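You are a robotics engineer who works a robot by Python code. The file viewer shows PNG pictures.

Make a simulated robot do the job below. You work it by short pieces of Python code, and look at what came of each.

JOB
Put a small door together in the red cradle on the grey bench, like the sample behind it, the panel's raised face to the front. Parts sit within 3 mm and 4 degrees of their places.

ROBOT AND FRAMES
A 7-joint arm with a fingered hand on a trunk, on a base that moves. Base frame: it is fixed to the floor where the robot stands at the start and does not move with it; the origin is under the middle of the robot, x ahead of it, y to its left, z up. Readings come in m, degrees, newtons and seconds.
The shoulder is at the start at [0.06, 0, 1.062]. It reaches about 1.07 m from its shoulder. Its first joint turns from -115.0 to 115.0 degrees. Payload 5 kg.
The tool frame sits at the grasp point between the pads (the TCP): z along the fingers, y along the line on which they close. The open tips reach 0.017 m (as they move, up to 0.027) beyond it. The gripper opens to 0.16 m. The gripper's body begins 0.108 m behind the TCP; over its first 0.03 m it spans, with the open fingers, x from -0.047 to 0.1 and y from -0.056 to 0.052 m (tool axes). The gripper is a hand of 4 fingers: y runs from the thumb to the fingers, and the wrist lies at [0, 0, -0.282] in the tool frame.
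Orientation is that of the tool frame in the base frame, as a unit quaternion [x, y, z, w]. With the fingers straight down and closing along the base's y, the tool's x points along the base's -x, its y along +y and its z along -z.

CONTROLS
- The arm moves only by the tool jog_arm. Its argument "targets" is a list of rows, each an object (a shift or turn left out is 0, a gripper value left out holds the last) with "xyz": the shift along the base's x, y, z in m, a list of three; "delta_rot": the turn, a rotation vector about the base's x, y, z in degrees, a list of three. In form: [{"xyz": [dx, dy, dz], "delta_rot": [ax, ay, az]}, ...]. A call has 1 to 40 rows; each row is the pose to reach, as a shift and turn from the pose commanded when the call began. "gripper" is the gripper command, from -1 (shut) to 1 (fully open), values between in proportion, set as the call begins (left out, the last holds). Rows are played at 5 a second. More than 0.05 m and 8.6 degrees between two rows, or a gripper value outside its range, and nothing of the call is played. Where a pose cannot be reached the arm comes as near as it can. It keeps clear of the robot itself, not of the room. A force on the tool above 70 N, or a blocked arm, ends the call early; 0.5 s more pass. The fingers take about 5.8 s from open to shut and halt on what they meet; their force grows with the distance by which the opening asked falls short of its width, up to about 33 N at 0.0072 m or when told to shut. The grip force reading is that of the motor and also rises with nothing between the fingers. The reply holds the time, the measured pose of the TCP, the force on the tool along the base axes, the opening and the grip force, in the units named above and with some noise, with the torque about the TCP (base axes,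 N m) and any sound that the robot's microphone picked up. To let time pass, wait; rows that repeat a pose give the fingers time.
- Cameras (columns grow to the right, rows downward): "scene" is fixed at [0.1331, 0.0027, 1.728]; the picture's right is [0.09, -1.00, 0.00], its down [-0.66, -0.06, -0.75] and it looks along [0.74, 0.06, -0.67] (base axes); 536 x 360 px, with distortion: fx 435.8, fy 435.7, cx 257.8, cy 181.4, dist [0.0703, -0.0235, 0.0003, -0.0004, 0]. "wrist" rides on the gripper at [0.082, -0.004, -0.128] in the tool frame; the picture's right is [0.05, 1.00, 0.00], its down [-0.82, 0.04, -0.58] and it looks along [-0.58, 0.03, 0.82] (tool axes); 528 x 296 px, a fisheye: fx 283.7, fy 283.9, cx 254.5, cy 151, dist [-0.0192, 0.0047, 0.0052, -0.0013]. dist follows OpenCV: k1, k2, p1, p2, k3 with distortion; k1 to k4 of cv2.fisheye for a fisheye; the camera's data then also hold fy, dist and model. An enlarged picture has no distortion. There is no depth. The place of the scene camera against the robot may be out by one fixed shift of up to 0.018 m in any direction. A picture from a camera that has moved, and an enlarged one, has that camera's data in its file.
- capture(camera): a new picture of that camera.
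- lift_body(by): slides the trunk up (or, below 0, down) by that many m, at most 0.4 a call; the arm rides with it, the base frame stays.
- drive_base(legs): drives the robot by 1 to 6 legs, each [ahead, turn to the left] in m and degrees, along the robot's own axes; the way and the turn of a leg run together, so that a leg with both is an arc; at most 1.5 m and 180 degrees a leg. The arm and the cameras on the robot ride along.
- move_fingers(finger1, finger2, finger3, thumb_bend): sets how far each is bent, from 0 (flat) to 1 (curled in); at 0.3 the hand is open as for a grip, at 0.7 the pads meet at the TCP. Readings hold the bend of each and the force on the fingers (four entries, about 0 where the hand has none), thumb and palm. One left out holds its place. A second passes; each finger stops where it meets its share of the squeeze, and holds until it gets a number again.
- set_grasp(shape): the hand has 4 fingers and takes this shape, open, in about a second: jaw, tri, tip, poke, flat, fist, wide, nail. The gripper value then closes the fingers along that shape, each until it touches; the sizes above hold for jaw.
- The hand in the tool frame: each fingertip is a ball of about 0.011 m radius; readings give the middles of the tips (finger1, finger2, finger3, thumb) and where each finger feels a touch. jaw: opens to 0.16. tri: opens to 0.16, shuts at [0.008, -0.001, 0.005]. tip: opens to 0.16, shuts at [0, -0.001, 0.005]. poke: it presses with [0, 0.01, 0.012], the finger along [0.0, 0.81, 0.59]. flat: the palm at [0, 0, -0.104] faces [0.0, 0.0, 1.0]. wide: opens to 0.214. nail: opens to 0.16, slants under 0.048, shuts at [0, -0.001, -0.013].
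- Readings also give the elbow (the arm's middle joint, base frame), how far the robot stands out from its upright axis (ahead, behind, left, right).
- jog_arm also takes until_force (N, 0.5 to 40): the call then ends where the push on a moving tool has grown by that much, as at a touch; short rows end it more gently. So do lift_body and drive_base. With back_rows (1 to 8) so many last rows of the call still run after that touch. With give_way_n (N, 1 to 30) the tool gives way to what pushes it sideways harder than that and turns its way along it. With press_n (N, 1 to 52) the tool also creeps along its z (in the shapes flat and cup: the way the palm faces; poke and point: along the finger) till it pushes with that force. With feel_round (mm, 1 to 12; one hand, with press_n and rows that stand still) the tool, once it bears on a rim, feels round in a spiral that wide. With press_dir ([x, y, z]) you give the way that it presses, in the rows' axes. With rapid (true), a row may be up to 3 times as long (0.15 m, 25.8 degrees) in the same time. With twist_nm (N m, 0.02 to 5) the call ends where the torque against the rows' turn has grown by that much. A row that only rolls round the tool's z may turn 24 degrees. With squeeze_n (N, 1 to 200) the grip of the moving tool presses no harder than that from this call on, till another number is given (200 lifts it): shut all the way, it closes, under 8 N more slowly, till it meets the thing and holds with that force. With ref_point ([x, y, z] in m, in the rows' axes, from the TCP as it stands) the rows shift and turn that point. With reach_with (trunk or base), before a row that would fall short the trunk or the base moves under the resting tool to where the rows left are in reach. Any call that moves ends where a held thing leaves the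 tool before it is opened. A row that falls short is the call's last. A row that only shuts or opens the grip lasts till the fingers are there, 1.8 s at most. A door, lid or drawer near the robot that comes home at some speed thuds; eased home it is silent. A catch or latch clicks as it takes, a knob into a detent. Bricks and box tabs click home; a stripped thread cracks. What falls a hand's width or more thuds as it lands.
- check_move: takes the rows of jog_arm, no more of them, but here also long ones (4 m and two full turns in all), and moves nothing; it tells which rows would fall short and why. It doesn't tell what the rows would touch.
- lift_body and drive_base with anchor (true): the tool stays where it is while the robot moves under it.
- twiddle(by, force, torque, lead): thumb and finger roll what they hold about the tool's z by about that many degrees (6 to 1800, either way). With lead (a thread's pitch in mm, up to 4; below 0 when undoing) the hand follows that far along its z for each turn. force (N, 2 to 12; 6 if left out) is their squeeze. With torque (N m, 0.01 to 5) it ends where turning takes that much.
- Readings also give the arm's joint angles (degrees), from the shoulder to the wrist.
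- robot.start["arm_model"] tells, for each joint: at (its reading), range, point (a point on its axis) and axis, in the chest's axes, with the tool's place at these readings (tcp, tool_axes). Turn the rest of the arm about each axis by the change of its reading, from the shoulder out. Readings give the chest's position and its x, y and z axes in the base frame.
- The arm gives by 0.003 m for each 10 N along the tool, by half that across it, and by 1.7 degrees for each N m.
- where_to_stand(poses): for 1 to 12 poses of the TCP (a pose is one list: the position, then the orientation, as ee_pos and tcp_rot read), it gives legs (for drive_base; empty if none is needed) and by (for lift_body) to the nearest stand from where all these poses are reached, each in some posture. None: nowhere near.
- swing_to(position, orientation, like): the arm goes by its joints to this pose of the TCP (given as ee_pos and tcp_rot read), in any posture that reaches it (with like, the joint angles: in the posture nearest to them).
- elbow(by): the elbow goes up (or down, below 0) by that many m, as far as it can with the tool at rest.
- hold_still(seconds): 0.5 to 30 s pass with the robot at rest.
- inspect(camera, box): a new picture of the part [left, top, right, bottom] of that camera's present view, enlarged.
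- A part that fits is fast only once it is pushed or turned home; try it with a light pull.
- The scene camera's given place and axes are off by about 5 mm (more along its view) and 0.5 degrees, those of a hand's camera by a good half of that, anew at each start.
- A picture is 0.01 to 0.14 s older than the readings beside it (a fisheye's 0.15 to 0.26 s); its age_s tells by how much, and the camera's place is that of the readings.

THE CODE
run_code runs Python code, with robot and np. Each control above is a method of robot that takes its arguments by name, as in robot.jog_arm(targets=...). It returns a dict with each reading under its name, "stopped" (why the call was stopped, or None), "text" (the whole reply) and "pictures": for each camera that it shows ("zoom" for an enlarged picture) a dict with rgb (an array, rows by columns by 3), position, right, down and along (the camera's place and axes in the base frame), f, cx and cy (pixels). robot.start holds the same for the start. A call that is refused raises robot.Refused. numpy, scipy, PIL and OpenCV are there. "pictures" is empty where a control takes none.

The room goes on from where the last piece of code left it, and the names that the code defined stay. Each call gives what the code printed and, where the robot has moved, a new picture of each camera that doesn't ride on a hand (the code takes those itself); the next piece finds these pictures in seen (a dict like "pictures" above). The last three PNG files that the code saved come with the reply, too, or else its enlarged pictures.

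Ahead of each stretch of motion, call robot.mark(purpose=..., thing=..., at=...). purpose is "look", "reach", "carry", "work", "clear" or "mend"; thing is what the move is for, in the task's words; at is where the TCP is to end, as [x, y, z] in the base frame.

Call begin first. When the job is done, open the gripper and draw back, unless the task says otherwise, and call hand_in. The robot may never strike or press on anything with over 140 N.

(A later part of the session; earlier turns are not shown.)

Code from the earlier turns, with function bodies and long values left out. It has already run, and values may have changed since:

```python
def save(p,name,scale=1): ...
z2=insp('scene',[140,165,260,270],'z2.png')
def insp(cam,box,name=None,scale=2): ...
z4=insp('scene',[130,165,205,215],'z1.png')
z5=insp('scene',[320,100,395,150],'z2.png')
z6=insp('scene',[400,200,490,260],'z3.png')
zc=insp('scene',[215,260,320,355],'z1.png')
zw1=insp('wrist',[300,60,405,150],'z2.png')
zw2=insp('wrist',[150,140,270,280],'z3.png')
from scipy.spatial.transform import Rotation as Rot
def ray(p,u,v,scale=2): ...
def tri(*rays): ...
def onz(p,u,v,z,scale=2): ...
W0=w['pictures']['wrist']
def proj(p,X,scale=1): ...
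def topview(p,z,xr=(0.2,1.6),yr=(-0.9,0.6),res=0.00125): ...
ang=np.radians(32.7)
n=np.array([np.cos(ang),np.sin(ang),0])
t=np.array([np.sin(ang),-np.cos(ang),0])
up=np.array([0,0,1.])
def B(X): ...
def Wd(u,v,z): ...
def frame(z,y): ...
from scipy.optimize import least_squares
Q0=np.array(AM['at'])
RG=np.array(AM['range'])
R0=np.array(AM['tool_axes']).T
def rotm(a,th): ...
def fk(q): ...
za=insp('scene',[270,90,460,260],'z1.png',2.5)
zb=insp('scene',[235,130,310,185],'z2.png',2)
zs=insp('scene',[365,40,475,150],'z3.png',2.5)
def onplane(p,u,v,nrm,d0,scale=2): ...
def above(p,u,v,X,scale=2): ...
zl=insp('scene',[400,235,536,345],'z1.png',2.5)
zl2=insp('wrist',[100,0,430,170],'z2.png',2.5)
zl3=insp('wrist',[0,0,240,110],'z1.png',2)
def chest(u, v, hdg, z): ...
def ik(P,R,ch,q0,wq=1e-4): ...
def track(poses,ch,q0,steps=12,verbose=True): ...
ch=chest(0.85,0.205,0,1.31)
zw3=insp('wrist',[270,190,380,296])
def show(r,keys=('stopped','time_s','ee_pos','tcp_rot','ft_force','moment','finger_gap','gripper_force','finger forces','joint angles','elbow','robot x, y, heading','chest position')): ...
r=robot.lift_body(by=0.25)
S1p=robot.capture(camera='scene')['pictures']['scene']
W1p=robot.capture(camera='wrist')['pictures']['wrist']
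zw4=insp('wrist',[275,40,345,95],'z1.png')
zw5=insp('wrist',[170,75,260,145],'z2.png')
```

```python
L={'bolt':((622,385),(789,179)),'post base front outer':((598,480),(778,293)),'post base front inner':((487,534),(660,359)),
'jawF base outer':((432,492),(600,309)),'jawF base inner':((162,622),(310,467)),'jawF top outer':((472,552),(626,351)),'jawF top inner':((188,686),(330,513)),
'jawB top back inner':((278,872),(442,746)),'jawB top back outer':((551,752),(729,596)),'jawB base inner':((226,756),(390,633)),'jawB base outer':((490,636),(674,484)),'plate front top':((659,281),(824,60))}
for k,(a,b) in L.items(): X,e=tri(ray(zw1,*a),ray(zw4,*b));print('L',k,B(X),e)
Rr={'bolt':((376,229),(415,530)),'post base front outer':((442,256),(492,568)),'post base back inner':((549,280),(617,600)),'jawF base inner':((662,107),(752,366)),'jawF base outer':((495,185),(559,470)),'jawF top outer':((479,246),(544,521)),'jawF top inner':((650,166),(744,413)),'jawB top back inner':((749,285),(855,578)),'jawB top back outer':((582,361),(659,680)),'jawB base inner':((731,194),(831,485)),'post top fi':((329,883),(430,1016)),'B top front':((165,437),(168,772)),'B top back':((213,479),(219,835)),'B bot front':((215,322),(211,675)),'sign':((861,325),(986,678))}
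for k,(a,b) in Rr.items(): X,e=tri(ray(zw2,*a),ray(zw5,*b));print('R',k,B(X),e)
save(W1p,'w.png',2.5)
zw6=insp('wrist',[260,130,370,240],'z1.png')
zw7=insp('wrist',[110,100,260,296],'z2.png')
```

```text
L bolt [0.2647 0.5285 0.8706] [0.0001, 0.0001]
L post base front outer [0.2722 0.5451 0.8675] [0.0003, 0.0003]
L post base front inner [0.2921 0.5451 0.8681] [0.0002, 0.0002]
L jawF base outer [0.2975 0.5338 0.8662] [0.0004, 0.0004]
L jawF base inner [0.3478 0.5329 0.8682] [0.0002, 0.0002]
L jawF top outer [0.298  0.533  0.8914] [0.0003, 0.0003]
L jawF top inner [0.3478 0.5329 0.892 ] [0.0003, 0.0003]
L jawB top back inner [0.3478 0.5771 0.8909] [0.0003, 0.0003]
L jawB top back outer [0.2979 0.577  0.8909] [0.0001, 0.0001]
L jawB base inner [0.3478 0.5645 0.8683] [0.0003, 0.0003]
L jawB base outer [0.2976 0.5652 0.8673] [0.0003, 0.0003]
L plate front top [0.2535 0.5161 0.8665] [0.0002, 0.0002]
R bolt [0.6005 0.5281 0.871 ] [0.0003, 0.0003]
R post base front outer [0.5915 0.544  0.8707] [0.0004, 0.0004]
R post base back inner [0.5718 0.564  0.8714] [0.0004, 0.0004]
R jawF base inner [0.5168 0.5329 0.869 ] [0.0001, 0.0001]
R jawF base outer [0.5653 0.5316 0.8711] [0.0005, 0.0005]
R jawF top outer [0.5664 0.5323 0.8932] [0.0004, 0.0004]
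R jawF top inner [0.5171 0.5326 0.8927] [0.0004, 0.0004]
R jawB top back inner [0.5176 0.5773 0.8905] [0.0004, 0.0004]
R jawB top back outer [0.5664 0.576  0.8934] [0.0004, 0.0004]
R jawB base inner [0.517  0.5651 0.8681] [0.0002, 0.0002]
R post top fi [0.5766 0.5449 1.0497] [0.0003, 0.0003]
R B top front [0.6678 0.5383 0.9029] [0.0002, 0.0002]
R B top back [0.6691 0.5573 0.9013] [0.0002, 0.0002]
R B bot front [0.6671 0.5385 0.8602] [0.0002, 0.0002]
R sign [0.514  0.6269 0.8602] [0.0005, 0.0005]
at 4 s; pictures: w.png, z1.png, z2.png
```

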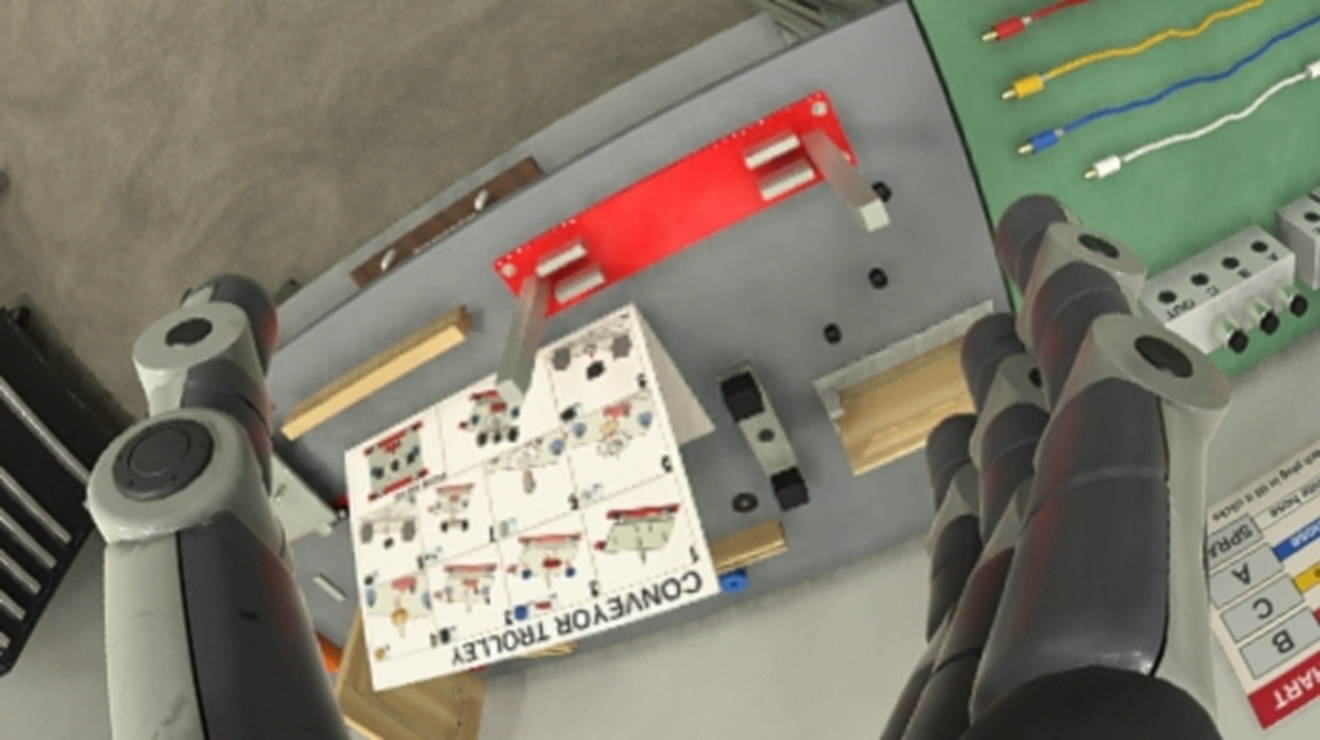

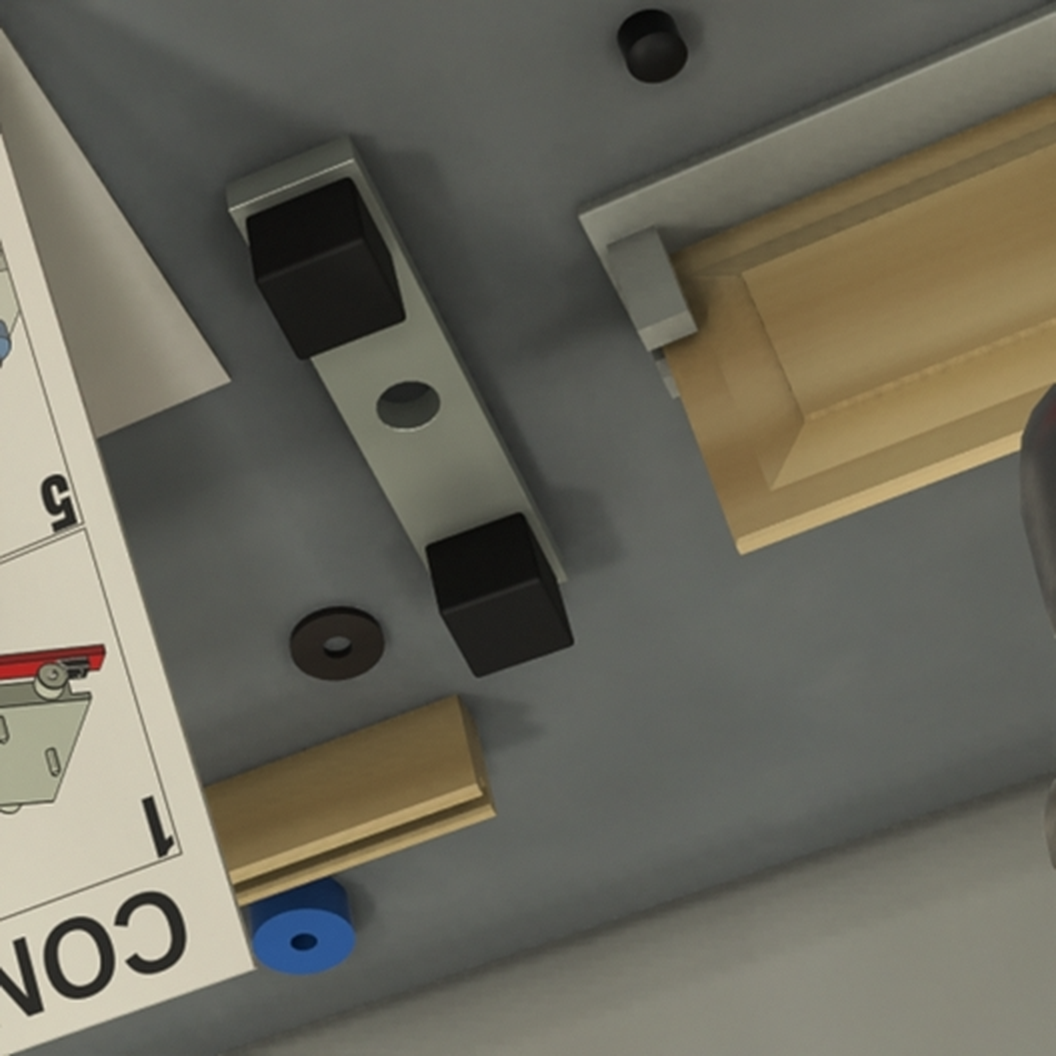

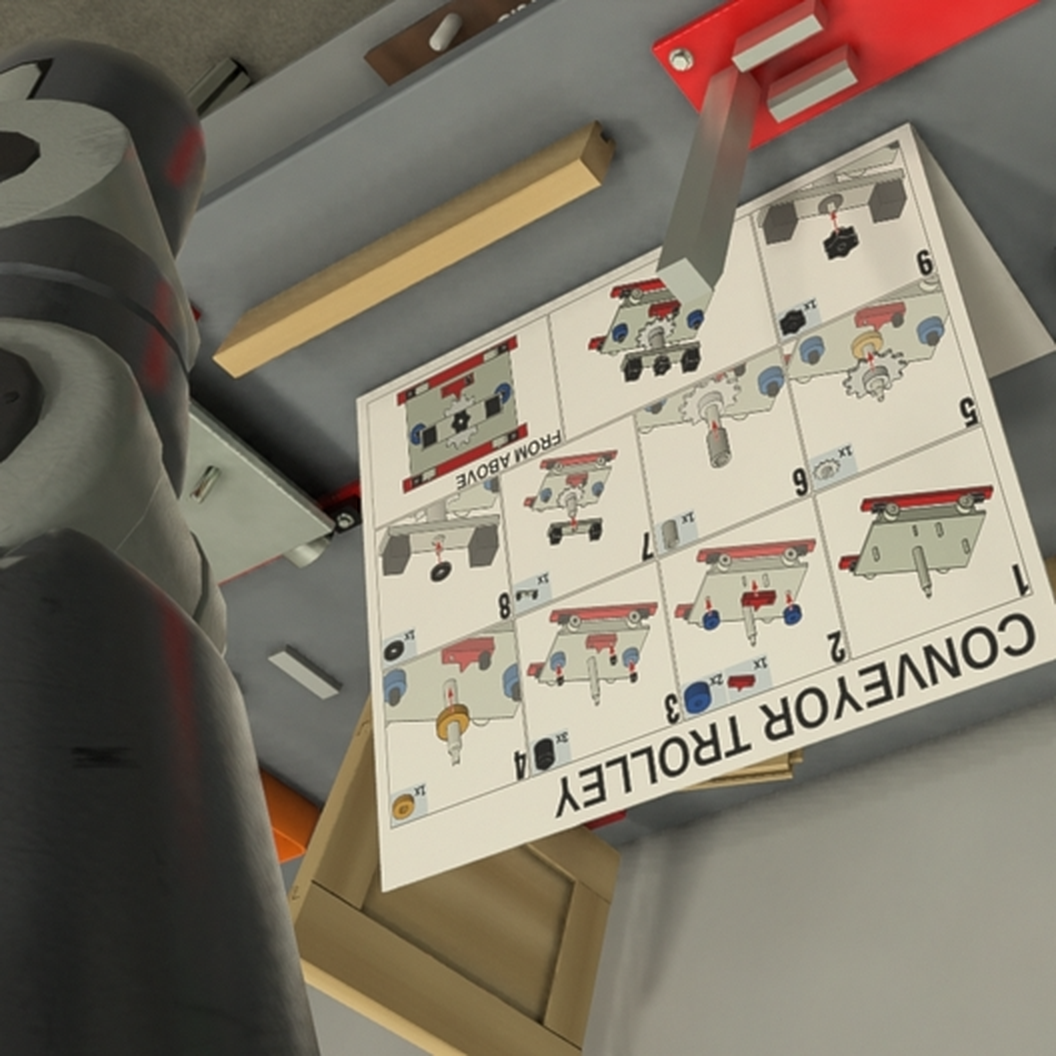

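```python
M={'washer':((329,686),(337,645)),'blue':((281,967),(304,941)),'A bot':((468,727),(457,696)),'sign foot':((214,432),(231,380)),'rack':((646,272),(580,217)),'hole':((429,470),(408,406))}
PM={}
for k,(a,b) in M.items(): X,e=tri(ray(zw3,*a),ray(zw6,*b));PM[k]=X;print(k,B(X),e)
PL={k:tri(ray(zw1,*a),ray(zw4,*b))[0] for k,(a,b) in L.items()}
obs=[(PM['washer'],zb,(458,687),2),(PM['blue'],zb,(478,247),2),(PM['A bot'],zb,(262,614),2),(PM['sign foot'],za,(243,648),2.5),(PM['hole'],za,(133,627),2.5),(PM['rack'],z2,(415,221),1),
(PL['bolt'],zc,(398,582),2),(PL['post base front outer'],zc,(394,527),2),(PL['jawF top outer'],zc,(494,478),2),(PL['jawF top inner'],zc,(649,405),2),(PL['jawB top back inner'],zc,(573,287),2)]
epi=[((za,1024,57,2.5),(zw7,384,890,2)),((za,311,293,2.5),(zw6,255,969,2)),((za,1102,608,2.5),(zw7,358,399,2)),((z6,966,173,2),(zw7,213,355,2)),((zs,918,488,2.5),(zw7,313,881,2)),((zs,339,499,2.5),(zw7,621,853,2))]
def corr(p,x):
    q=dict(p);R=Rot.from_rotvec(x[3:]).as_matrix();q['position']=np.array(p['position'])+x[:3]
    for k in('right','down','along'):q[k]=R@np.array(p[k])
    return q
def f(x):
    r=[]
    for X,p,uv,sc in obs:
        o,d=ray(corr(p,x),*uv,sc);r+=list(np.cross(X-o,d)/0.002)
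    for a,b in epi:
        o,d=ray(corr(a[0],x),*a[1:]);o2,d2=ray(*b);c=np.cross(d,d2);r.append((o-o2)@c/np.linalg.norm(c)/0.001)
    return np.r_[r,x[:3]/0.012,x[3:]/0.009]
sol=least_squares(f,np.zeros(6));XS=sol.x;print(XS,np.abs(sol.fun).max())
C=lambda p:corr(p,XS)
for a,b in epi: print(B(tri(ray(C(a[0]),*a[1:]),ray(*b))[0]))
ZB=0.86
print('S1',[B(onz(C(z4),*q,ZB+.043)) for q in((343,203),(430,173),(541,529),(630,498))])
print('S2',[B(onz(C(z5),*q,ZB+.043)) for q in((261,272),(704,231),(279,308),(724,267))])
print('wall',B(onz(C(z4),0,247,ZB)),B(onz(C(z4),770,0,ZB)),B(onz(C(zs),973,312,ZB,2.5)))
print('A',B(onz(C(zb),262,614,ZB)),B(onz(C(zb),866,408,ZB)))
print('rack',[B(onz(C(z2),*q,ZB,1)) for q in((141,332),(415,225))],'panel tr',B(tri(ray(C(z2),385,83,1),ray(zw6,737,543))[0]))
print('jig',B(tri(ray(C(zl),713,603,2.5),ray(zl2,157,886,2.5))[0]),tri(ray(C(zl),713,603,2.5),ray(zl2,157,886,2.5))[1])
for z in (0.25,0.28,0.3):print(z,B(onz(C(zl),1278,367,z,2.5)),B(onz(zl2,832,456,z,2.5)))
print('edge',B(onz(W0,1040,45,ZB,2.5)),B(onz(W0,300,428,ZB,2.5)))
```

```text
washer [0.534  0.9442 0.8639] [0.0003, 0.0003]
blue [0.6086 1.0728 0.877 ] [0.0002, 0.0002]
A bot [0.5078 0.9948 0.8593] [0.0001, 0.0001]
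sign foot [0.5137 0.8166 0.8615] [0.0002, 0.0002]
rack [0.3891 0.8111 0.8617] [0.0004, 0.0004]
hole [0.4652 0.8473 0.8716] [0.0001, 0.0001]
[-0.0129 -0.0034  0.0039  0.0044  0.0016  0.0007] 1.073291506288656
[0.9335 0.7764 1.1203]
[0.5136 0.7742 1.1232]
[0.9306 0.6253 0.8645]
[0.936  0.5344 0.911 ]
[1.0702 0.825  1.0554]
[1.0759 1.108  0.8961]
S1 [array([0.2348, 1.0719, 0.903 ]), array([0.2532, 1.0725, 0.903 ]), array([0.2393, 0.9638, 0.903 ]), array([0.2571, 0.9639, 0.903 ])]
S2 [array([0.8795, 1.0772, 0.903 ]), array([0.983 , 1.0419, 0.903 ]), array([0.8743, 1.0628, 0.903 ]), array([0.9775, 1.0274, 0.903 ])]
wall [0.1757 1.1426 0.86  ] [0.3472 1.1434 0.86  ] [1.5077 1.1417 0.86  ]
A [0.5068 0.9927 0.86  ] [0.6711 0.9915 0.86  ]
rack [array([0.1666, 0.8095, 0.86  ]), array([0.3893, 0.8092, 0.86  ])] panel tr [0.3809 0.8333 0.9945]
jig [1.1164 0.5522 0.3118] [0.0017, 0.0017]
0.25 [1.5122 0.5395 0.25  ] [0.1959 0.5338 0.25  ]
0.28 [1.4829 0.5306 0.28  ] [0.2002 0.5273 0.28  ]
0.3 [1.4634 0.5247 0.3   ] [0.2031 0.523  0.3   ]
edge [0.1498 0.4653 0.86  ] [0.7174 0.4689 0.86  ]
at 4 s; pictures: none, as the robot has not moved
```

```python
def sim(legs,s):
    u,v,h=s
    for d,a in legs:
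        for i in range(200):
            h+=a/400;u+=d/200*np.cos(np.radians(h));v+=d/200*np.sin(np.radians(h));h+=a/400
    return np.array([u,v,h])
def legsf(x): return [[0.06,x[0]],[x[1],0.],[0.34,90-57.3-x[0]]]
sol=least_squares(lambda x:sim(legsf(x),(0,0,57.3))[:2]-np.array([0.87,0.15]),[-65,.6]);legs=[[round(float(a),3),round(float(b),1)] for a,b in legsf(sol.x)];print(legs)
for d in (0.76,0.77,0.778,0.783):
    print(d,robot.check_move(targets=[{'xyz':[0.06+d-0.5344,0.107,-0.334],'delta_rot':[0,0,-90]}])['text'])
r=robot.drive_base(legs=legs);print(r['text']);print(B(r['chest position']))
W2p=robot.capture(camera='wrist')['pictures']['wrist'];save(W2p,'w.png',2.5)
```

```text
[[0.06, -64.4], [0.598, 0.0], [0.34, 97.1]]
0.76 every row is in reach
fingertips at the last pose, as now bent (base frame): [[0.91, 0.03, 1.023], [0.91, 0.0, 1.023], [0.91, -0.03, 1.023], [0.728, 0.0, 1.026]]
0.77 every row is in reach
fingertips at the last pose, as now bent (base frame): [[0.92, 0.03, 1.023], [0.92, 0.0, 1.023], [0.92, -0.03, 1.023], [0.738, 0.0, 1.026]]
0.778 every row is in reach
fingertips at the last pose, as now bent (base frame): [[0.928, 0.03, 1.023], [0.928, 0.0, 1.023], [0.928, -0.03, 1.023], [0.746, 0.0, 1.026]]
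0.783 every row is in reach
fingertips at the last pose, as now bent (base frame): [[0.933, 0.03, 1.023], [0.933, 0.0, 1.023], [0.933, -0.03, 1.023], [0.751, 0.0, 1.026]]
time_s: 13.9
ee_pos: [1.1095, -0.4526, 1.365]
tcp_rot: [-0.279, 0.96, 0.0, 0.0]
ft_force: [-0.8, 0.3, -0.5]
moment: [-0.01, -0.02, -0.01]
finger_gap: 0.1599
gripper_force: 0.1
shape: jaw
bend: [0.3, 0.3, 0.3, 0.3]
finger forces: [0.0, 0.0, 0.1, 0.0, 0.1, 0.1]
fingertips: [[0.0299, 0.09, 0.0059], [0.0012, 0.0902, 0.0059], [-0.0306, 0.0903, 0.0061], [0.0001, -0.092, 0.0045]]
joint angles: [6.2, 8.1, -7.2, 93.9, -26.9, 93.2, -131.4]
elbow: [0.7372, -0.5829, 1.6856]
trunk travel left (down, up): [-0.921, 0.069]
robot x, y, heading: [0.603, -0.6496, 32.2]
stands out: [0.601, 0.302, 0.345, 0.345]
chest position: [0.6008, -0.6495, 1.3116]
chest axes: [[0.8444, 0.5357, -0.0001], [-0.5357, 0.8444, 0.0001], [0.0001, 0.0, 1.0]]
cut short: leg 3
[0.8711 0.1547 1.3116]
at 14 s; pictures: scene, w.png
```

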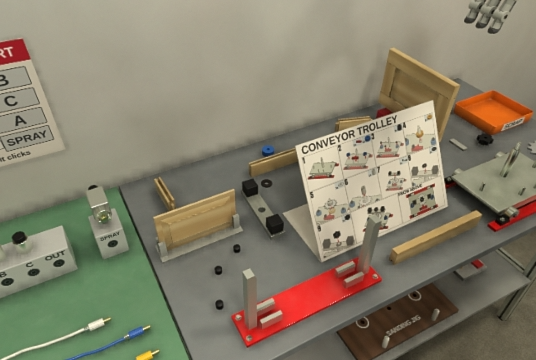

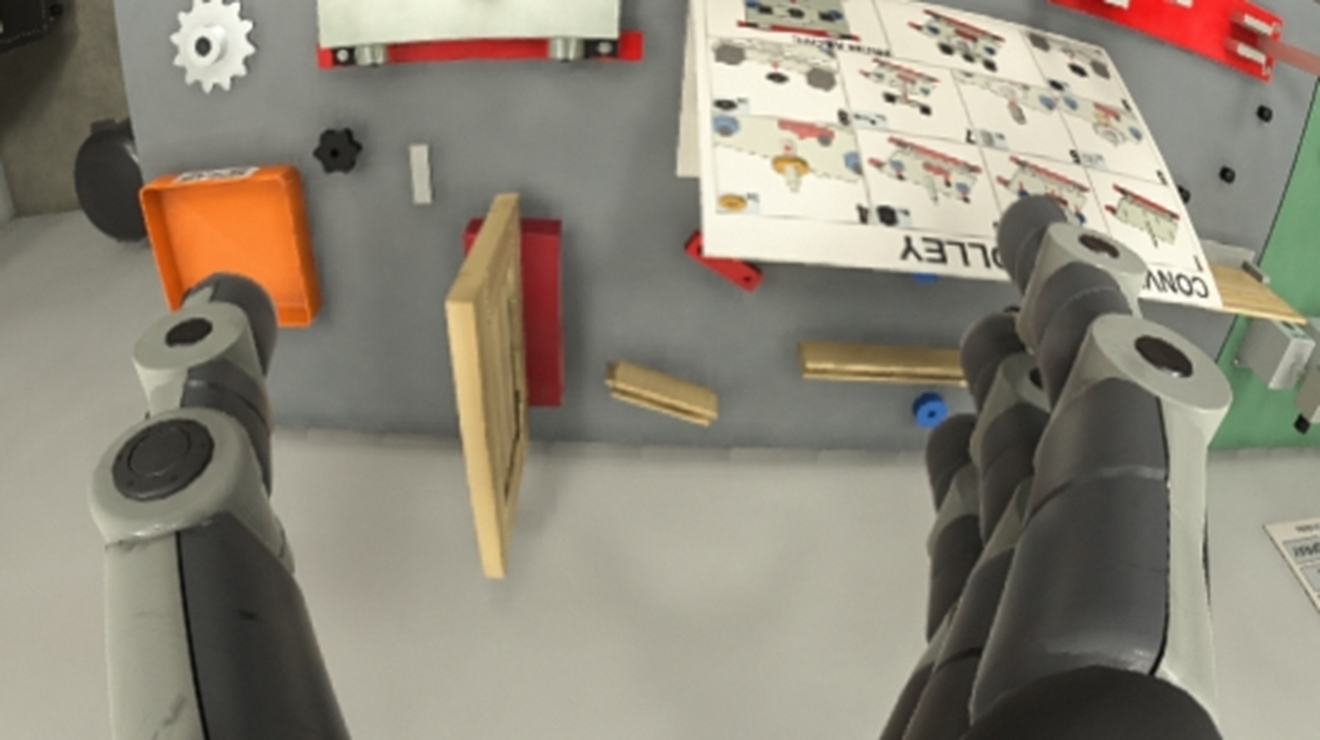

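```python
print({k:v for k,v in r.items() if k not in('pictures','text','fingertips')})
zw8=insp('wrist',[230,120,380,190],'z1.png',2.5)
zw9=insp('wrist',[100,0,450,30],'z2.png',2)
zc2=insp('scene',[225,210,400,350],'z3.png',2.5)
```

```text
{'stopped': None, 'time_s': 13.9, 'ee_pos': [1.1095, -0.4526, 1.365], 'tcp_rot': [-0.279, 0.96, 0.0, 0.0], 'ft_force': [-0.8, 0.3, -0.5], 'moment': [-0.01, -0.02, -0.01], 'finger_gap': 0.1599, 'gripper_force': 0.1, 'shape': 'jaw', 'bend': [0.3, 0.3, 0.3, 0.3], 'finger forces': [0.0, 0.0, 0.1, 0.0, 0.1, 0.1], 'joint angles': [6.2, 8.1, -7.2, 93.9, -26.9, 93.2, -131.4], 'elbow': [0.7372, -0.5829, 1.6856], 'trunk travel left (down, up)': [-0.921, 0.069], 'robot x, y, heading': [0.603, -0.6496, 32.2], 'stands out': [0.601, 0.302, 0.345, 0.345], 'chest position': [0.6008, -0.6495, 1.3116], 'chest axes': [[0.8444, 0.5357, -0.0001], [-0.5357, 0.8444, 0.0001], [0.0001, 0.0, 1.0]], 'cut short': 'leg 3'}
at 14 s; pictures: z1.png, z2.png, z3.png
```

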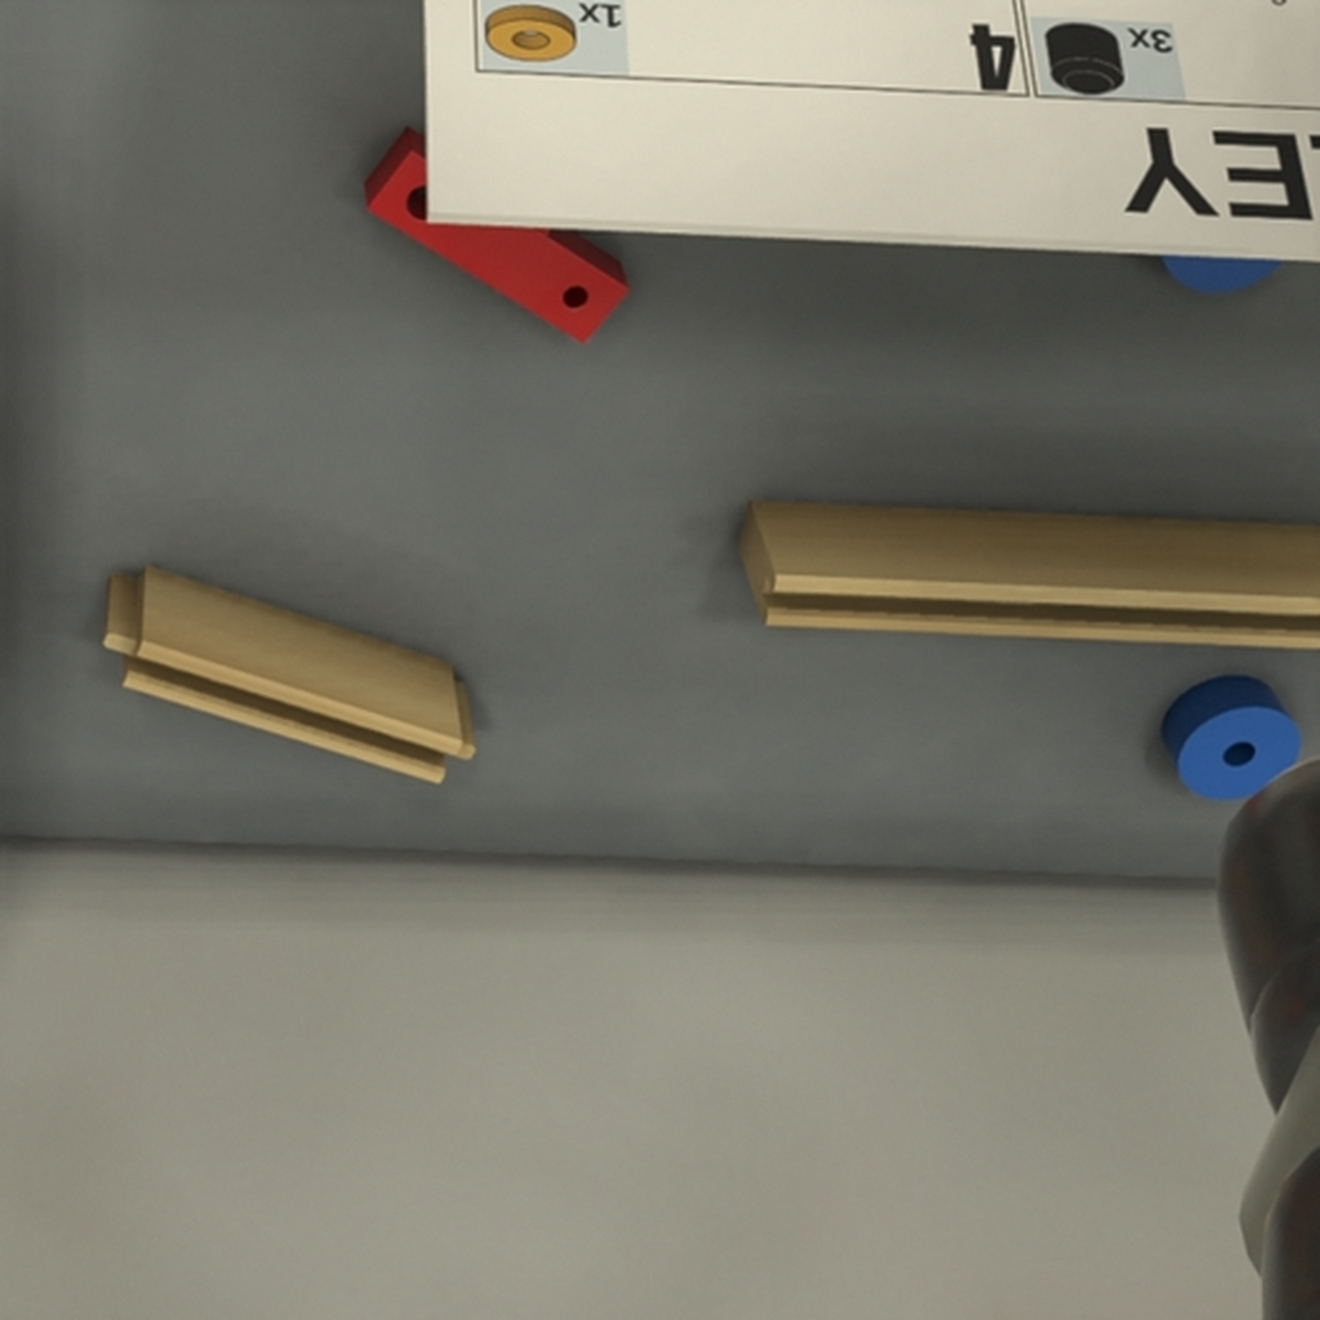

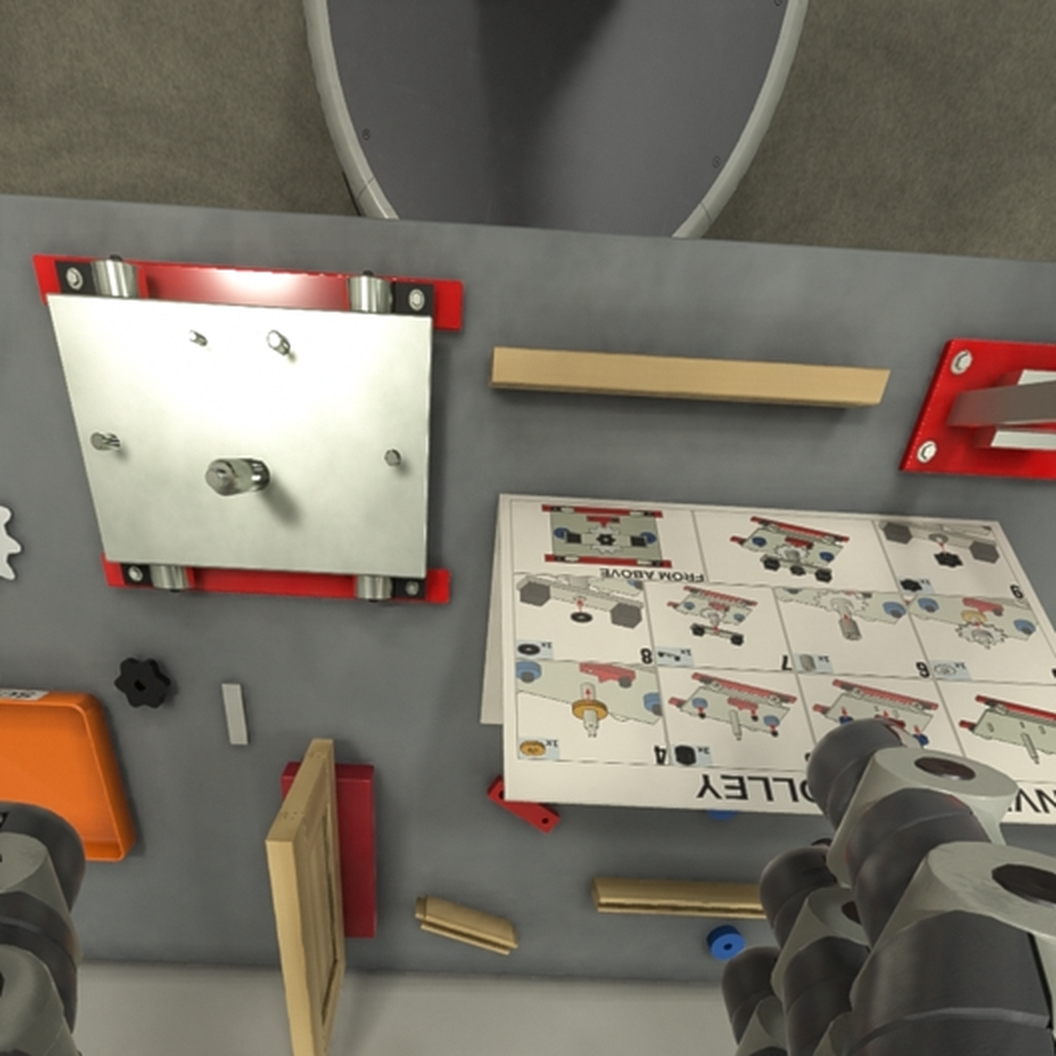

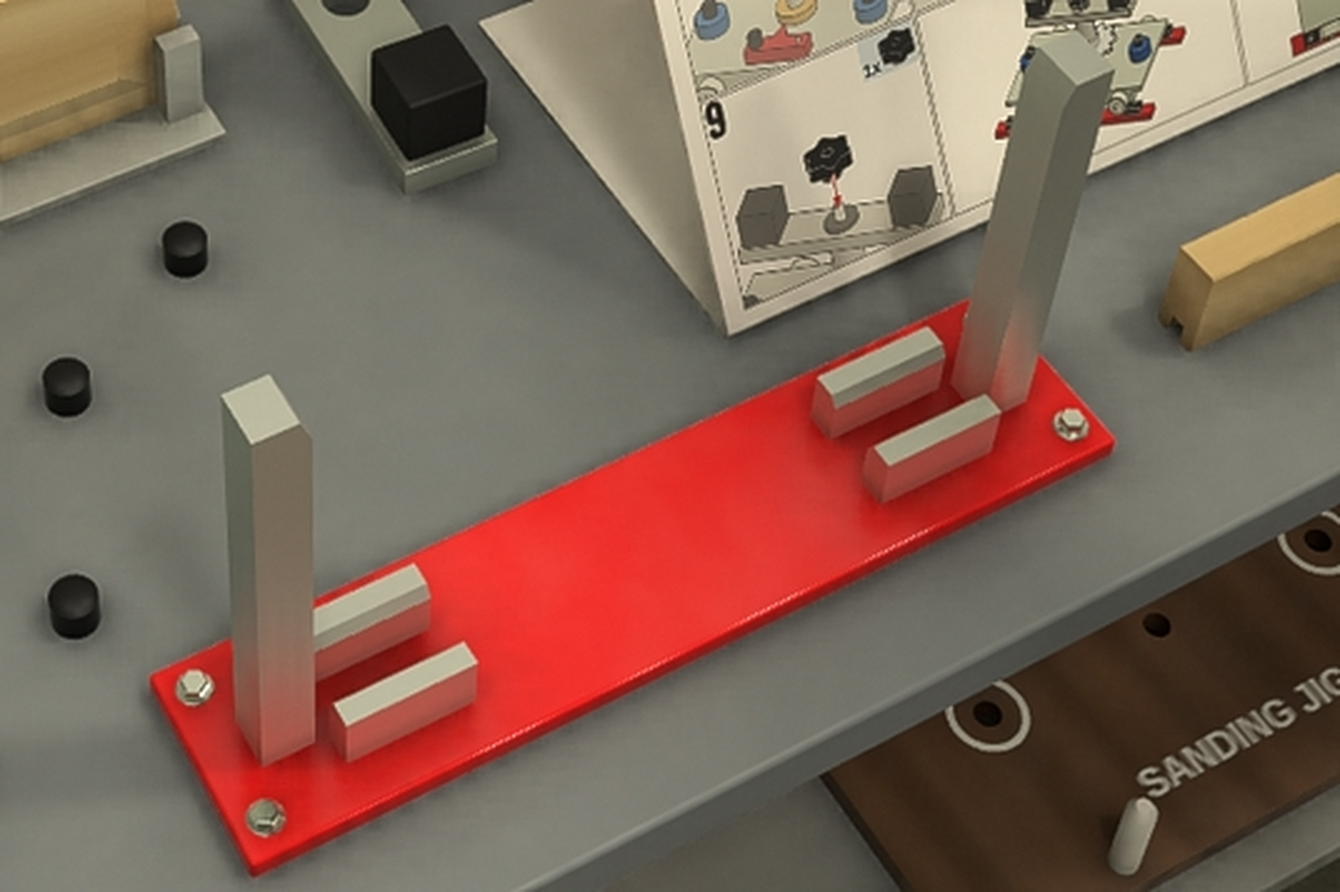

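```python
print('blue',B(onz(zw8,1239,753,0.878,2.5)),'bolt',B(onz(zw9,963,361,0.872)),'sign bl',B(onz(zw9,1000,522,0.861)),'br',B(onz(zw9,499,494,0.861)),'tr',B(onz(zw8,428,221,1.121,2.5)))
print('A right bot',B(onz(zw8,752,501,ZB,2.5)),B(onz(zw8,1319,526,ZB,2.5)),'top back',B(onz(zw8,766,624,ZB+.044,2.5)))
print('S2 bot',B(onz(zw8,147,566,ZB,2.5)),B(onz(zw8,451,663,ZB,2.5)),'top back',B(onz(zw8,123,687,ZB+.044,2.5)),B(onz(zw8,441,783,ZB+.044,2.5)))
print('wall',B(onz(zw8,0,838,ZB,2.5)),B(onz(zw8,1200,880,ZB,2.5)),'edge',B(onz(zw9,0,194,ZB)),B(onz(zw9,1055,262,ZB)))
print('red',[B(onz(zw8,*q,ZB+.01,2.5)) for q in((367,206),(583,343),(629,289))],'blue2',B(onz(zw8,1220,292,ZB+.018,2.5)))
print('B',[B(onz(zw9,*q,ZB+.044)) for q in((494,347),(491,380),(890,370),(881,402))])
print('sample top',[B(onz(zw9,*q,1.098)) for q in((266,838),(287,839))],B(onz(zw9,333,740,0.9)))
print('base',[B(onz(zw9,*q,0.22)).round(3) for q in((303,5),(808,5),(355,205),(705,235),(346,178))])
def cur():
    return robot.capture(camera='wrist')
print(cur()['text'])
```

```text
blue [0.6132 1.0777 0.878 ] bolt [0.6035 0.5301 0.872 ] sign bl [0.512  0.6286 0.861 ] br [0.9369 0.6288 0.861 ] tr [0.9371 0.7814 1.121 ]
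A right bot [0.7898 0.9971 0.86  ] [0.6049 0.9979 0.86  ] top back [0.7907 1.0144 0.904 ]
S2 bot [0.9828 1.0314 0.86  ] [0.8792 1.0658 0.86  ] top back [0.989  1.0481 0.904 ] [0.8845 1.0823 0.904 ]
wall [1.0312 1.1503 0.86  ] [0.5986 1.1498 0.86  ] edge [1.29   0.4755 0.86  ] [0.5588 0.4736 0.86  ]
red [array([0.9232, 0.8957, 0.87  ]), array([0.8541, 0.9374, 0.87  ]), array([0.843 , 0.9188, 0.87  ])] blue2 [0.6713 0.9075 0.878 ]
B [array([0.952 , 0.5422, 0.904 ]), array([0.9525, 0.5599, 0.904 ]), array([0.6721, 0.5412, 0.904 ]), array([0.6706, 0.5588, 0.904 ])]
sample top [array([1.0976, 0.8289, 1.098 ]), array([1.083, 0.829, 1.098])] [1.0787 0.831  0.9   ]
base [array([1.176, 0.166, 0.22 ]), array([0.562, 0.137, 0.22 ]), array([1.118, 0.331, 0.22 ]), array([0.631, 0.336, 0.22 ]), array([1.129, 0.306, 0.22 ])]
taken
at 14 s; pictures: none, as the robot has not moved
```

```python
r=robot.drive_base(legs=[[0.055,0]]);print(r['text']);print(B(r['chest position']))
def tcp_from_cam(p):
    Rc=np.stack([p['right'],p['down'],p['along']],1)
    R=Rot.from_matrix(Rc@RCT.T);return np.array(p['position'])-R.apply(PCT),R
Rc0=np.stack([W0['right'],W0['down'],W0['along']],1)
RCT=R0.T@Rc0;PCT=np.array([0.082,-0.004,-0.128])
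print(RCT)
for i in range(3):
    p=robot.capture(camera='wrist')['pictures']['wrist'];P,R=tcp_from_cam(p);print(p['position'],p['along'],P,R.as_quat())
zw10=insp('wrist',[230,100,380,170],'z1.png',2.5)
```

```text
time_s: 15.5
ee_pos: [1.1553, -0.4233, 1.364]
tcp_rot: [-0.279, 0.96, 0.0, 0.0]
ft_force: [-1.0, 0.1, -0.2]
moment: [-0.03, 0.0, -0.04]
finger_gap: 0.1599
gripper_force: 0.0
shape: jaw
bend: [0.3, 0.3, 0.3, 0.3]
finger forces: [0.0, 0.0, 0.1, 0.0, 0.0, 0.0]
fingertips: [[0.0299, 0.09, 0.0059], [0.0012, 0.0902, 0.0059], [-0.0306, 0.0903, 0.0061], [0.0001, -0.092, 0.0045]]
joint angles: [6.2, 8.1, -7.2, 93.9, -26.8, 93.2, -131.5]
elbow: [0.7847, -0.5509, 1.6882]
trunk travel left (down, up): [-0.921, 0.069]
robot x, y, heading: [0.6491, -0.6187, 32.6]
stands out: [0.601, 0.302, 0.345, 0.345]
chest position: [0.6472, -0.6198, 1.312]
chest axes: [[0.8446, 0.5354, -0.0001], [-0.5354, 0.8446, -0.0002], [0.0, 0.0002, 1.0]]
[0.8712 0.2098 1.312 ]
[[ 0.0528 -0.8151 -0.5769]
 [ 0.9986  0.0429  0.0308]
 [-0.0004 -0.5776  0.8162]]
[ 1.0889 -0.4705  1.4908] [ 0.4708  0.3339 -0.8166] [ 1.156  -0.4234  1.3627] [-0.2786  0.9604 -0.0005 -0.0002]
[ 1.0889 -0.4705  1.4908] [ 0.4708  0.3339 -0.8166] [ 1.156  -0.4234  1.3627] [-0.2786  0.9604 -0.0005 -0.0002]
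[ 1.0889 -0.4705  1.4908] [ 0.4708  0.3339 -0.8166] [ 1.156  -0.4234  1.3627] [-0.2786  0.9604 -0.0005 -0.0002]
at 15 s; pictures: scene, z1.png
```

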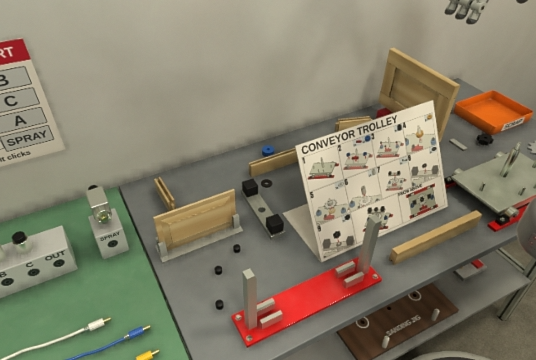

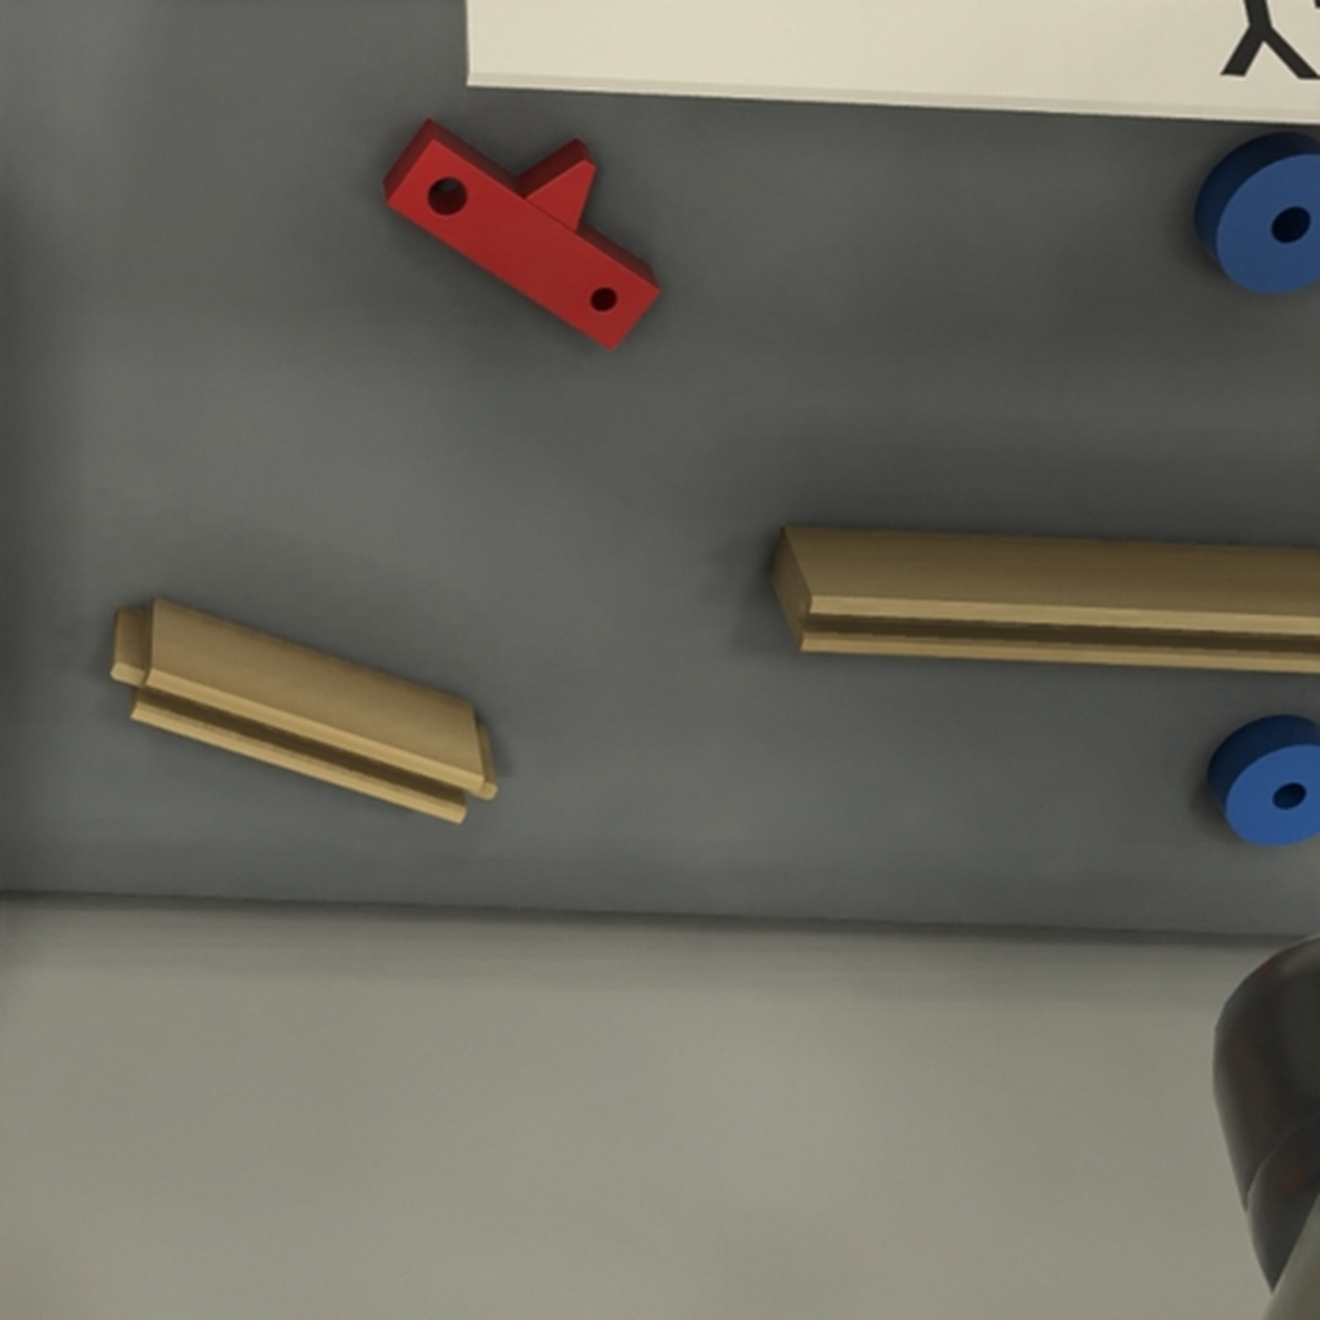

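```python
def meas():
    return tcp_from_cam(robot.capture(camera='wrist')['pictures']['wrist'])
CMD=list(meas())
def mkpath(wps,vmax=0.04,wmax=7.0,smooth=0.25,ease=True,start=None):
    P0,Ra=start or CMD
    Ps=[np.array(P0)];Qs=[Ra.as_quat()]
    for P,R in wps:
        Rp=Rot.from_quat(Qs[-1]);Pp=Ps[-1];rv=(R*Rp.inv()).as_rotvec()
        k=max(2,int(np.ceil(20*max(np.linalg.norm(P-Pp)/vmax,np.degrees(np.linalg.norm(rv))/wmax))))
        for s_ in np.linspace(0,1,k+1)[1:]:
            Ps.append(Pp+(P-Pp)*s_);q=(Rot.from_rotvec(rv*s_)*Rp).as_quat()
            Qs.append(q if q@Qs[-1]>0 else -q)
    D=np.c_[np.array(Ps),np.array(Qs)];N=len(D)
    h=int(min(smooth*N/2,40)) if ease else 0
    if h>0:
        Dp=np.r_[np.repeat(D[:1],2*h,0),D,np.repeat(D[-1:],2*h,0)];ker=np.ones(2*h+1)/(2*h+1)
        D=np.stack([np.convolve(Dp[:,i],ker,'valid') for i in range(7)],1)
    m=int(np.ceil((len(D)-1)/20));idx=np.linspace(0,len(D)-1,m+1)[1:].round().astype(int)
    return [(D[i,:3],Rot.from_quat(D[i,3:])) for i in idx]
def rows(path):
    return [{'xyz':[float(x) for x in P-CMD[0]],'delta_rot':[float(x) for x in (R*CMD[1].inv()).as_rotvec(degrees=True)]} for P,R in path]
def chk(wps,**k):
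    p=mkpath(wps,**k);print(len(p),'rows',robot.check_move(targets=rows(p))['text']);return p
LAST=[None]
def play(path,**kw):
    r=robot.jog_arm(targets=rows(path),**kw);LAST[0]=r
    P,R=meas()
    if r['stopped'] is None: CMD[:]=path[-1]
    else: CMD[:]=[P,R]
    std=('pictures','text','tcp_rot','ee_pos','shape','chest axes','stands out','robot x, y, heading','trunk travel left (down, up)','chest position','elbow','ft_force','moment')
    print({k:v for k,v in r.items() if k not in std})
    print('F',B(r['ft_force']).round(1),'M',B(r['moment']).round(2),'elbow',B(r['elbow']).round(3),'chest',B(r['chest position']).round(3))
    print('TCP',B(P),'err mm',(B(P-path[-1][0])*1000).round(1),'deg',B((R*path[-1][1].inv()).as_rotvec(degrees=True)).round(2))
    return r
def go(wps,vmax=0.04,wmax=7.0,smooth=0.25,ease=True,**kw):
    return play(mkpath(wps,vmax,wmax,smooth,ease),**kw)
def G(op): return float(2*op/0.16-1)
def mark(p,th,X): robot.mark(purpose=p,thing=th,at=[float(x) for x in X])
RV=frame(-up,n)
p=chk([(Wd(.68,.95,1.2),RV),(Wd(.65,1.005,1.02),RV),(Wd(.65,1.006,.895),RV)])
for P,R in p:print(B(P).round(3))
t2=0.949*t-0.314*n;n2=0.314*t+0.949*n
for bb in (10,14,18):
    b=np.radians(bb);R2=frame(-(np.sin(b)*t2+np.cos(b)*up),n2)
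    chk([(Wd(.92,.98,1.1),R2),(Wd(.943,1.054,.895),R2)])
```

```text
25 rows every row is in reach
fingertips at the last pose, as now bent (base frame): [[1.257, 0.07, 0.891], [1.273, 0.045, 0.891], [1.289, 0.019, 0.891], [1.12, -0.054, 0.893]]
[0.978 0.746 1.361]
[0.969 0.752 1.356]
[0.954 0.762 1.348]
[0.935 0.775 1.338]
[0.912 0.791 1.325]
[0.888 0.807 1.313]
[0.865 0.823 1.3  ]
[0.842 0.839 1.287]
[0.818 0.855 1.275]
[0.796 0.871 1.263]
[0.772 0.887 1.25 ]
[0.749 0.903 1.237]
[0.726 0.919 1.225]
[0.705 0.934 1.208]
[0.688 0.948 1.186]
[0.676 0.961 1.159]
[0.668 0.973 1.125]
[0.661 0.984 1.087]
[0.656 0.994 1.05 ]
[0.653 1.    1.011]
[0.651 1.004 0.972]
[0.65  1.006 0.94 ]
[0.65  1.006 0.915]
[0.65  1.006 0.9  ]
[0.65  1.006 0.895]
25 rows would fall short: row 24, 25 (row 24: the arm is stretched; short by 0.004 m and 0.0 degrees; the last pose is in reach with the trunk moved by -0.05 m; with reach_with the robot looks for a place from which the rows are in reach)
fingertips at the last pose, as now bent (base frame): [[1.475, -0.173, 0.896], [1.483, -0.201, 0.891], [1.49, -0.23, 0.886], [1.306, -0.247, 0.893]]
26 rows would fall short: row 26 (row 26: the arm is stretched; short by 0.005 m and 0.0 degrees; the last pose is in reach with the trunk moved by -0.05 m; with reach_with the robot looks for a place from which the rows are in reach)
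fingertips at the last pose, as now bent (base frame): [[1.475, -0.173, 0.898], [1.483, -0.201, 0.891], [1.49, -0.229, 0.884], [1.306, -0.247, 0.893]]
26 rows every row is in reach
fingertips at the last pose, as now bent (base frame): [[1.475, -0.173, 0.9], [1.482, -0.201, 0.891], [1.49, -0.228, 0.882], [1.306, -0.246, 0.893]]
at 15 s; pictures: scene
```

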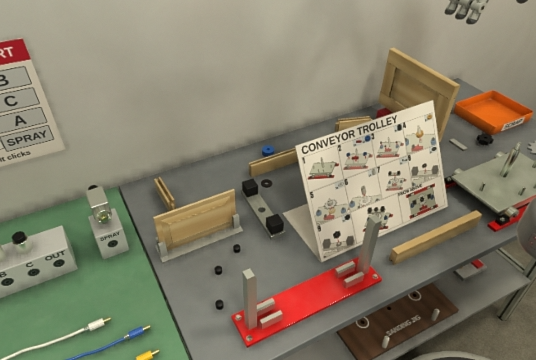

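```python
mark('reach','bottom rail of the door',Wd(.65,1.006,.895))
r=go([(Wd(.68,.95,1.2),RV),(Wd(.65,1.005,1.04),RV),(Wd(.65,1.006,.97),RV)],gripper=G(0.046))
def wpic(name='w.png'):
    p=robot.capture(camera='wrist')['pictures']['wrist'];save(p,name,2.5);return p
W3=wpic()
ws1=insp('scene',[200,20,400,180],'z1.png',2.5)
```

```text
{'stopped': None, 'time_s': 20.4, 'finger_gap': 0.0439, 'gripper_force': 0.1, 'bend': [0.58, 0.58, 0.58, 0.59], 'finger forces': [0.1, 0.0, 0.0, 0.0, 0.0, 0.0], 'fingertips': [[0.0299, 0.0331, 0.0072], [0.0001, 0.0336, 0.0073], [-0.0296, 0.0327, 0.007], [0.0001, -0.0355, 0.0041]], 'joint angles': [-19.9, 77.5, -9.4, 33.9, -13.6, 81.6, -9.7], "joints allow a turn about the tool's z of": [190.0, -170.0]}
F [ 0.2 -0.7 -0.4] M [-0.01 -0.    0.  ] elbow [0.749 0.635 1.358] chest [0.871 0.21  1.312]
TCP [0.6501 1.0037 0.9703] err mm [ 0.1 -2.3  0.3] deg [-0.   -0.06  0.27]
at 20 s; pictures: scene, w.png, z1.png
```

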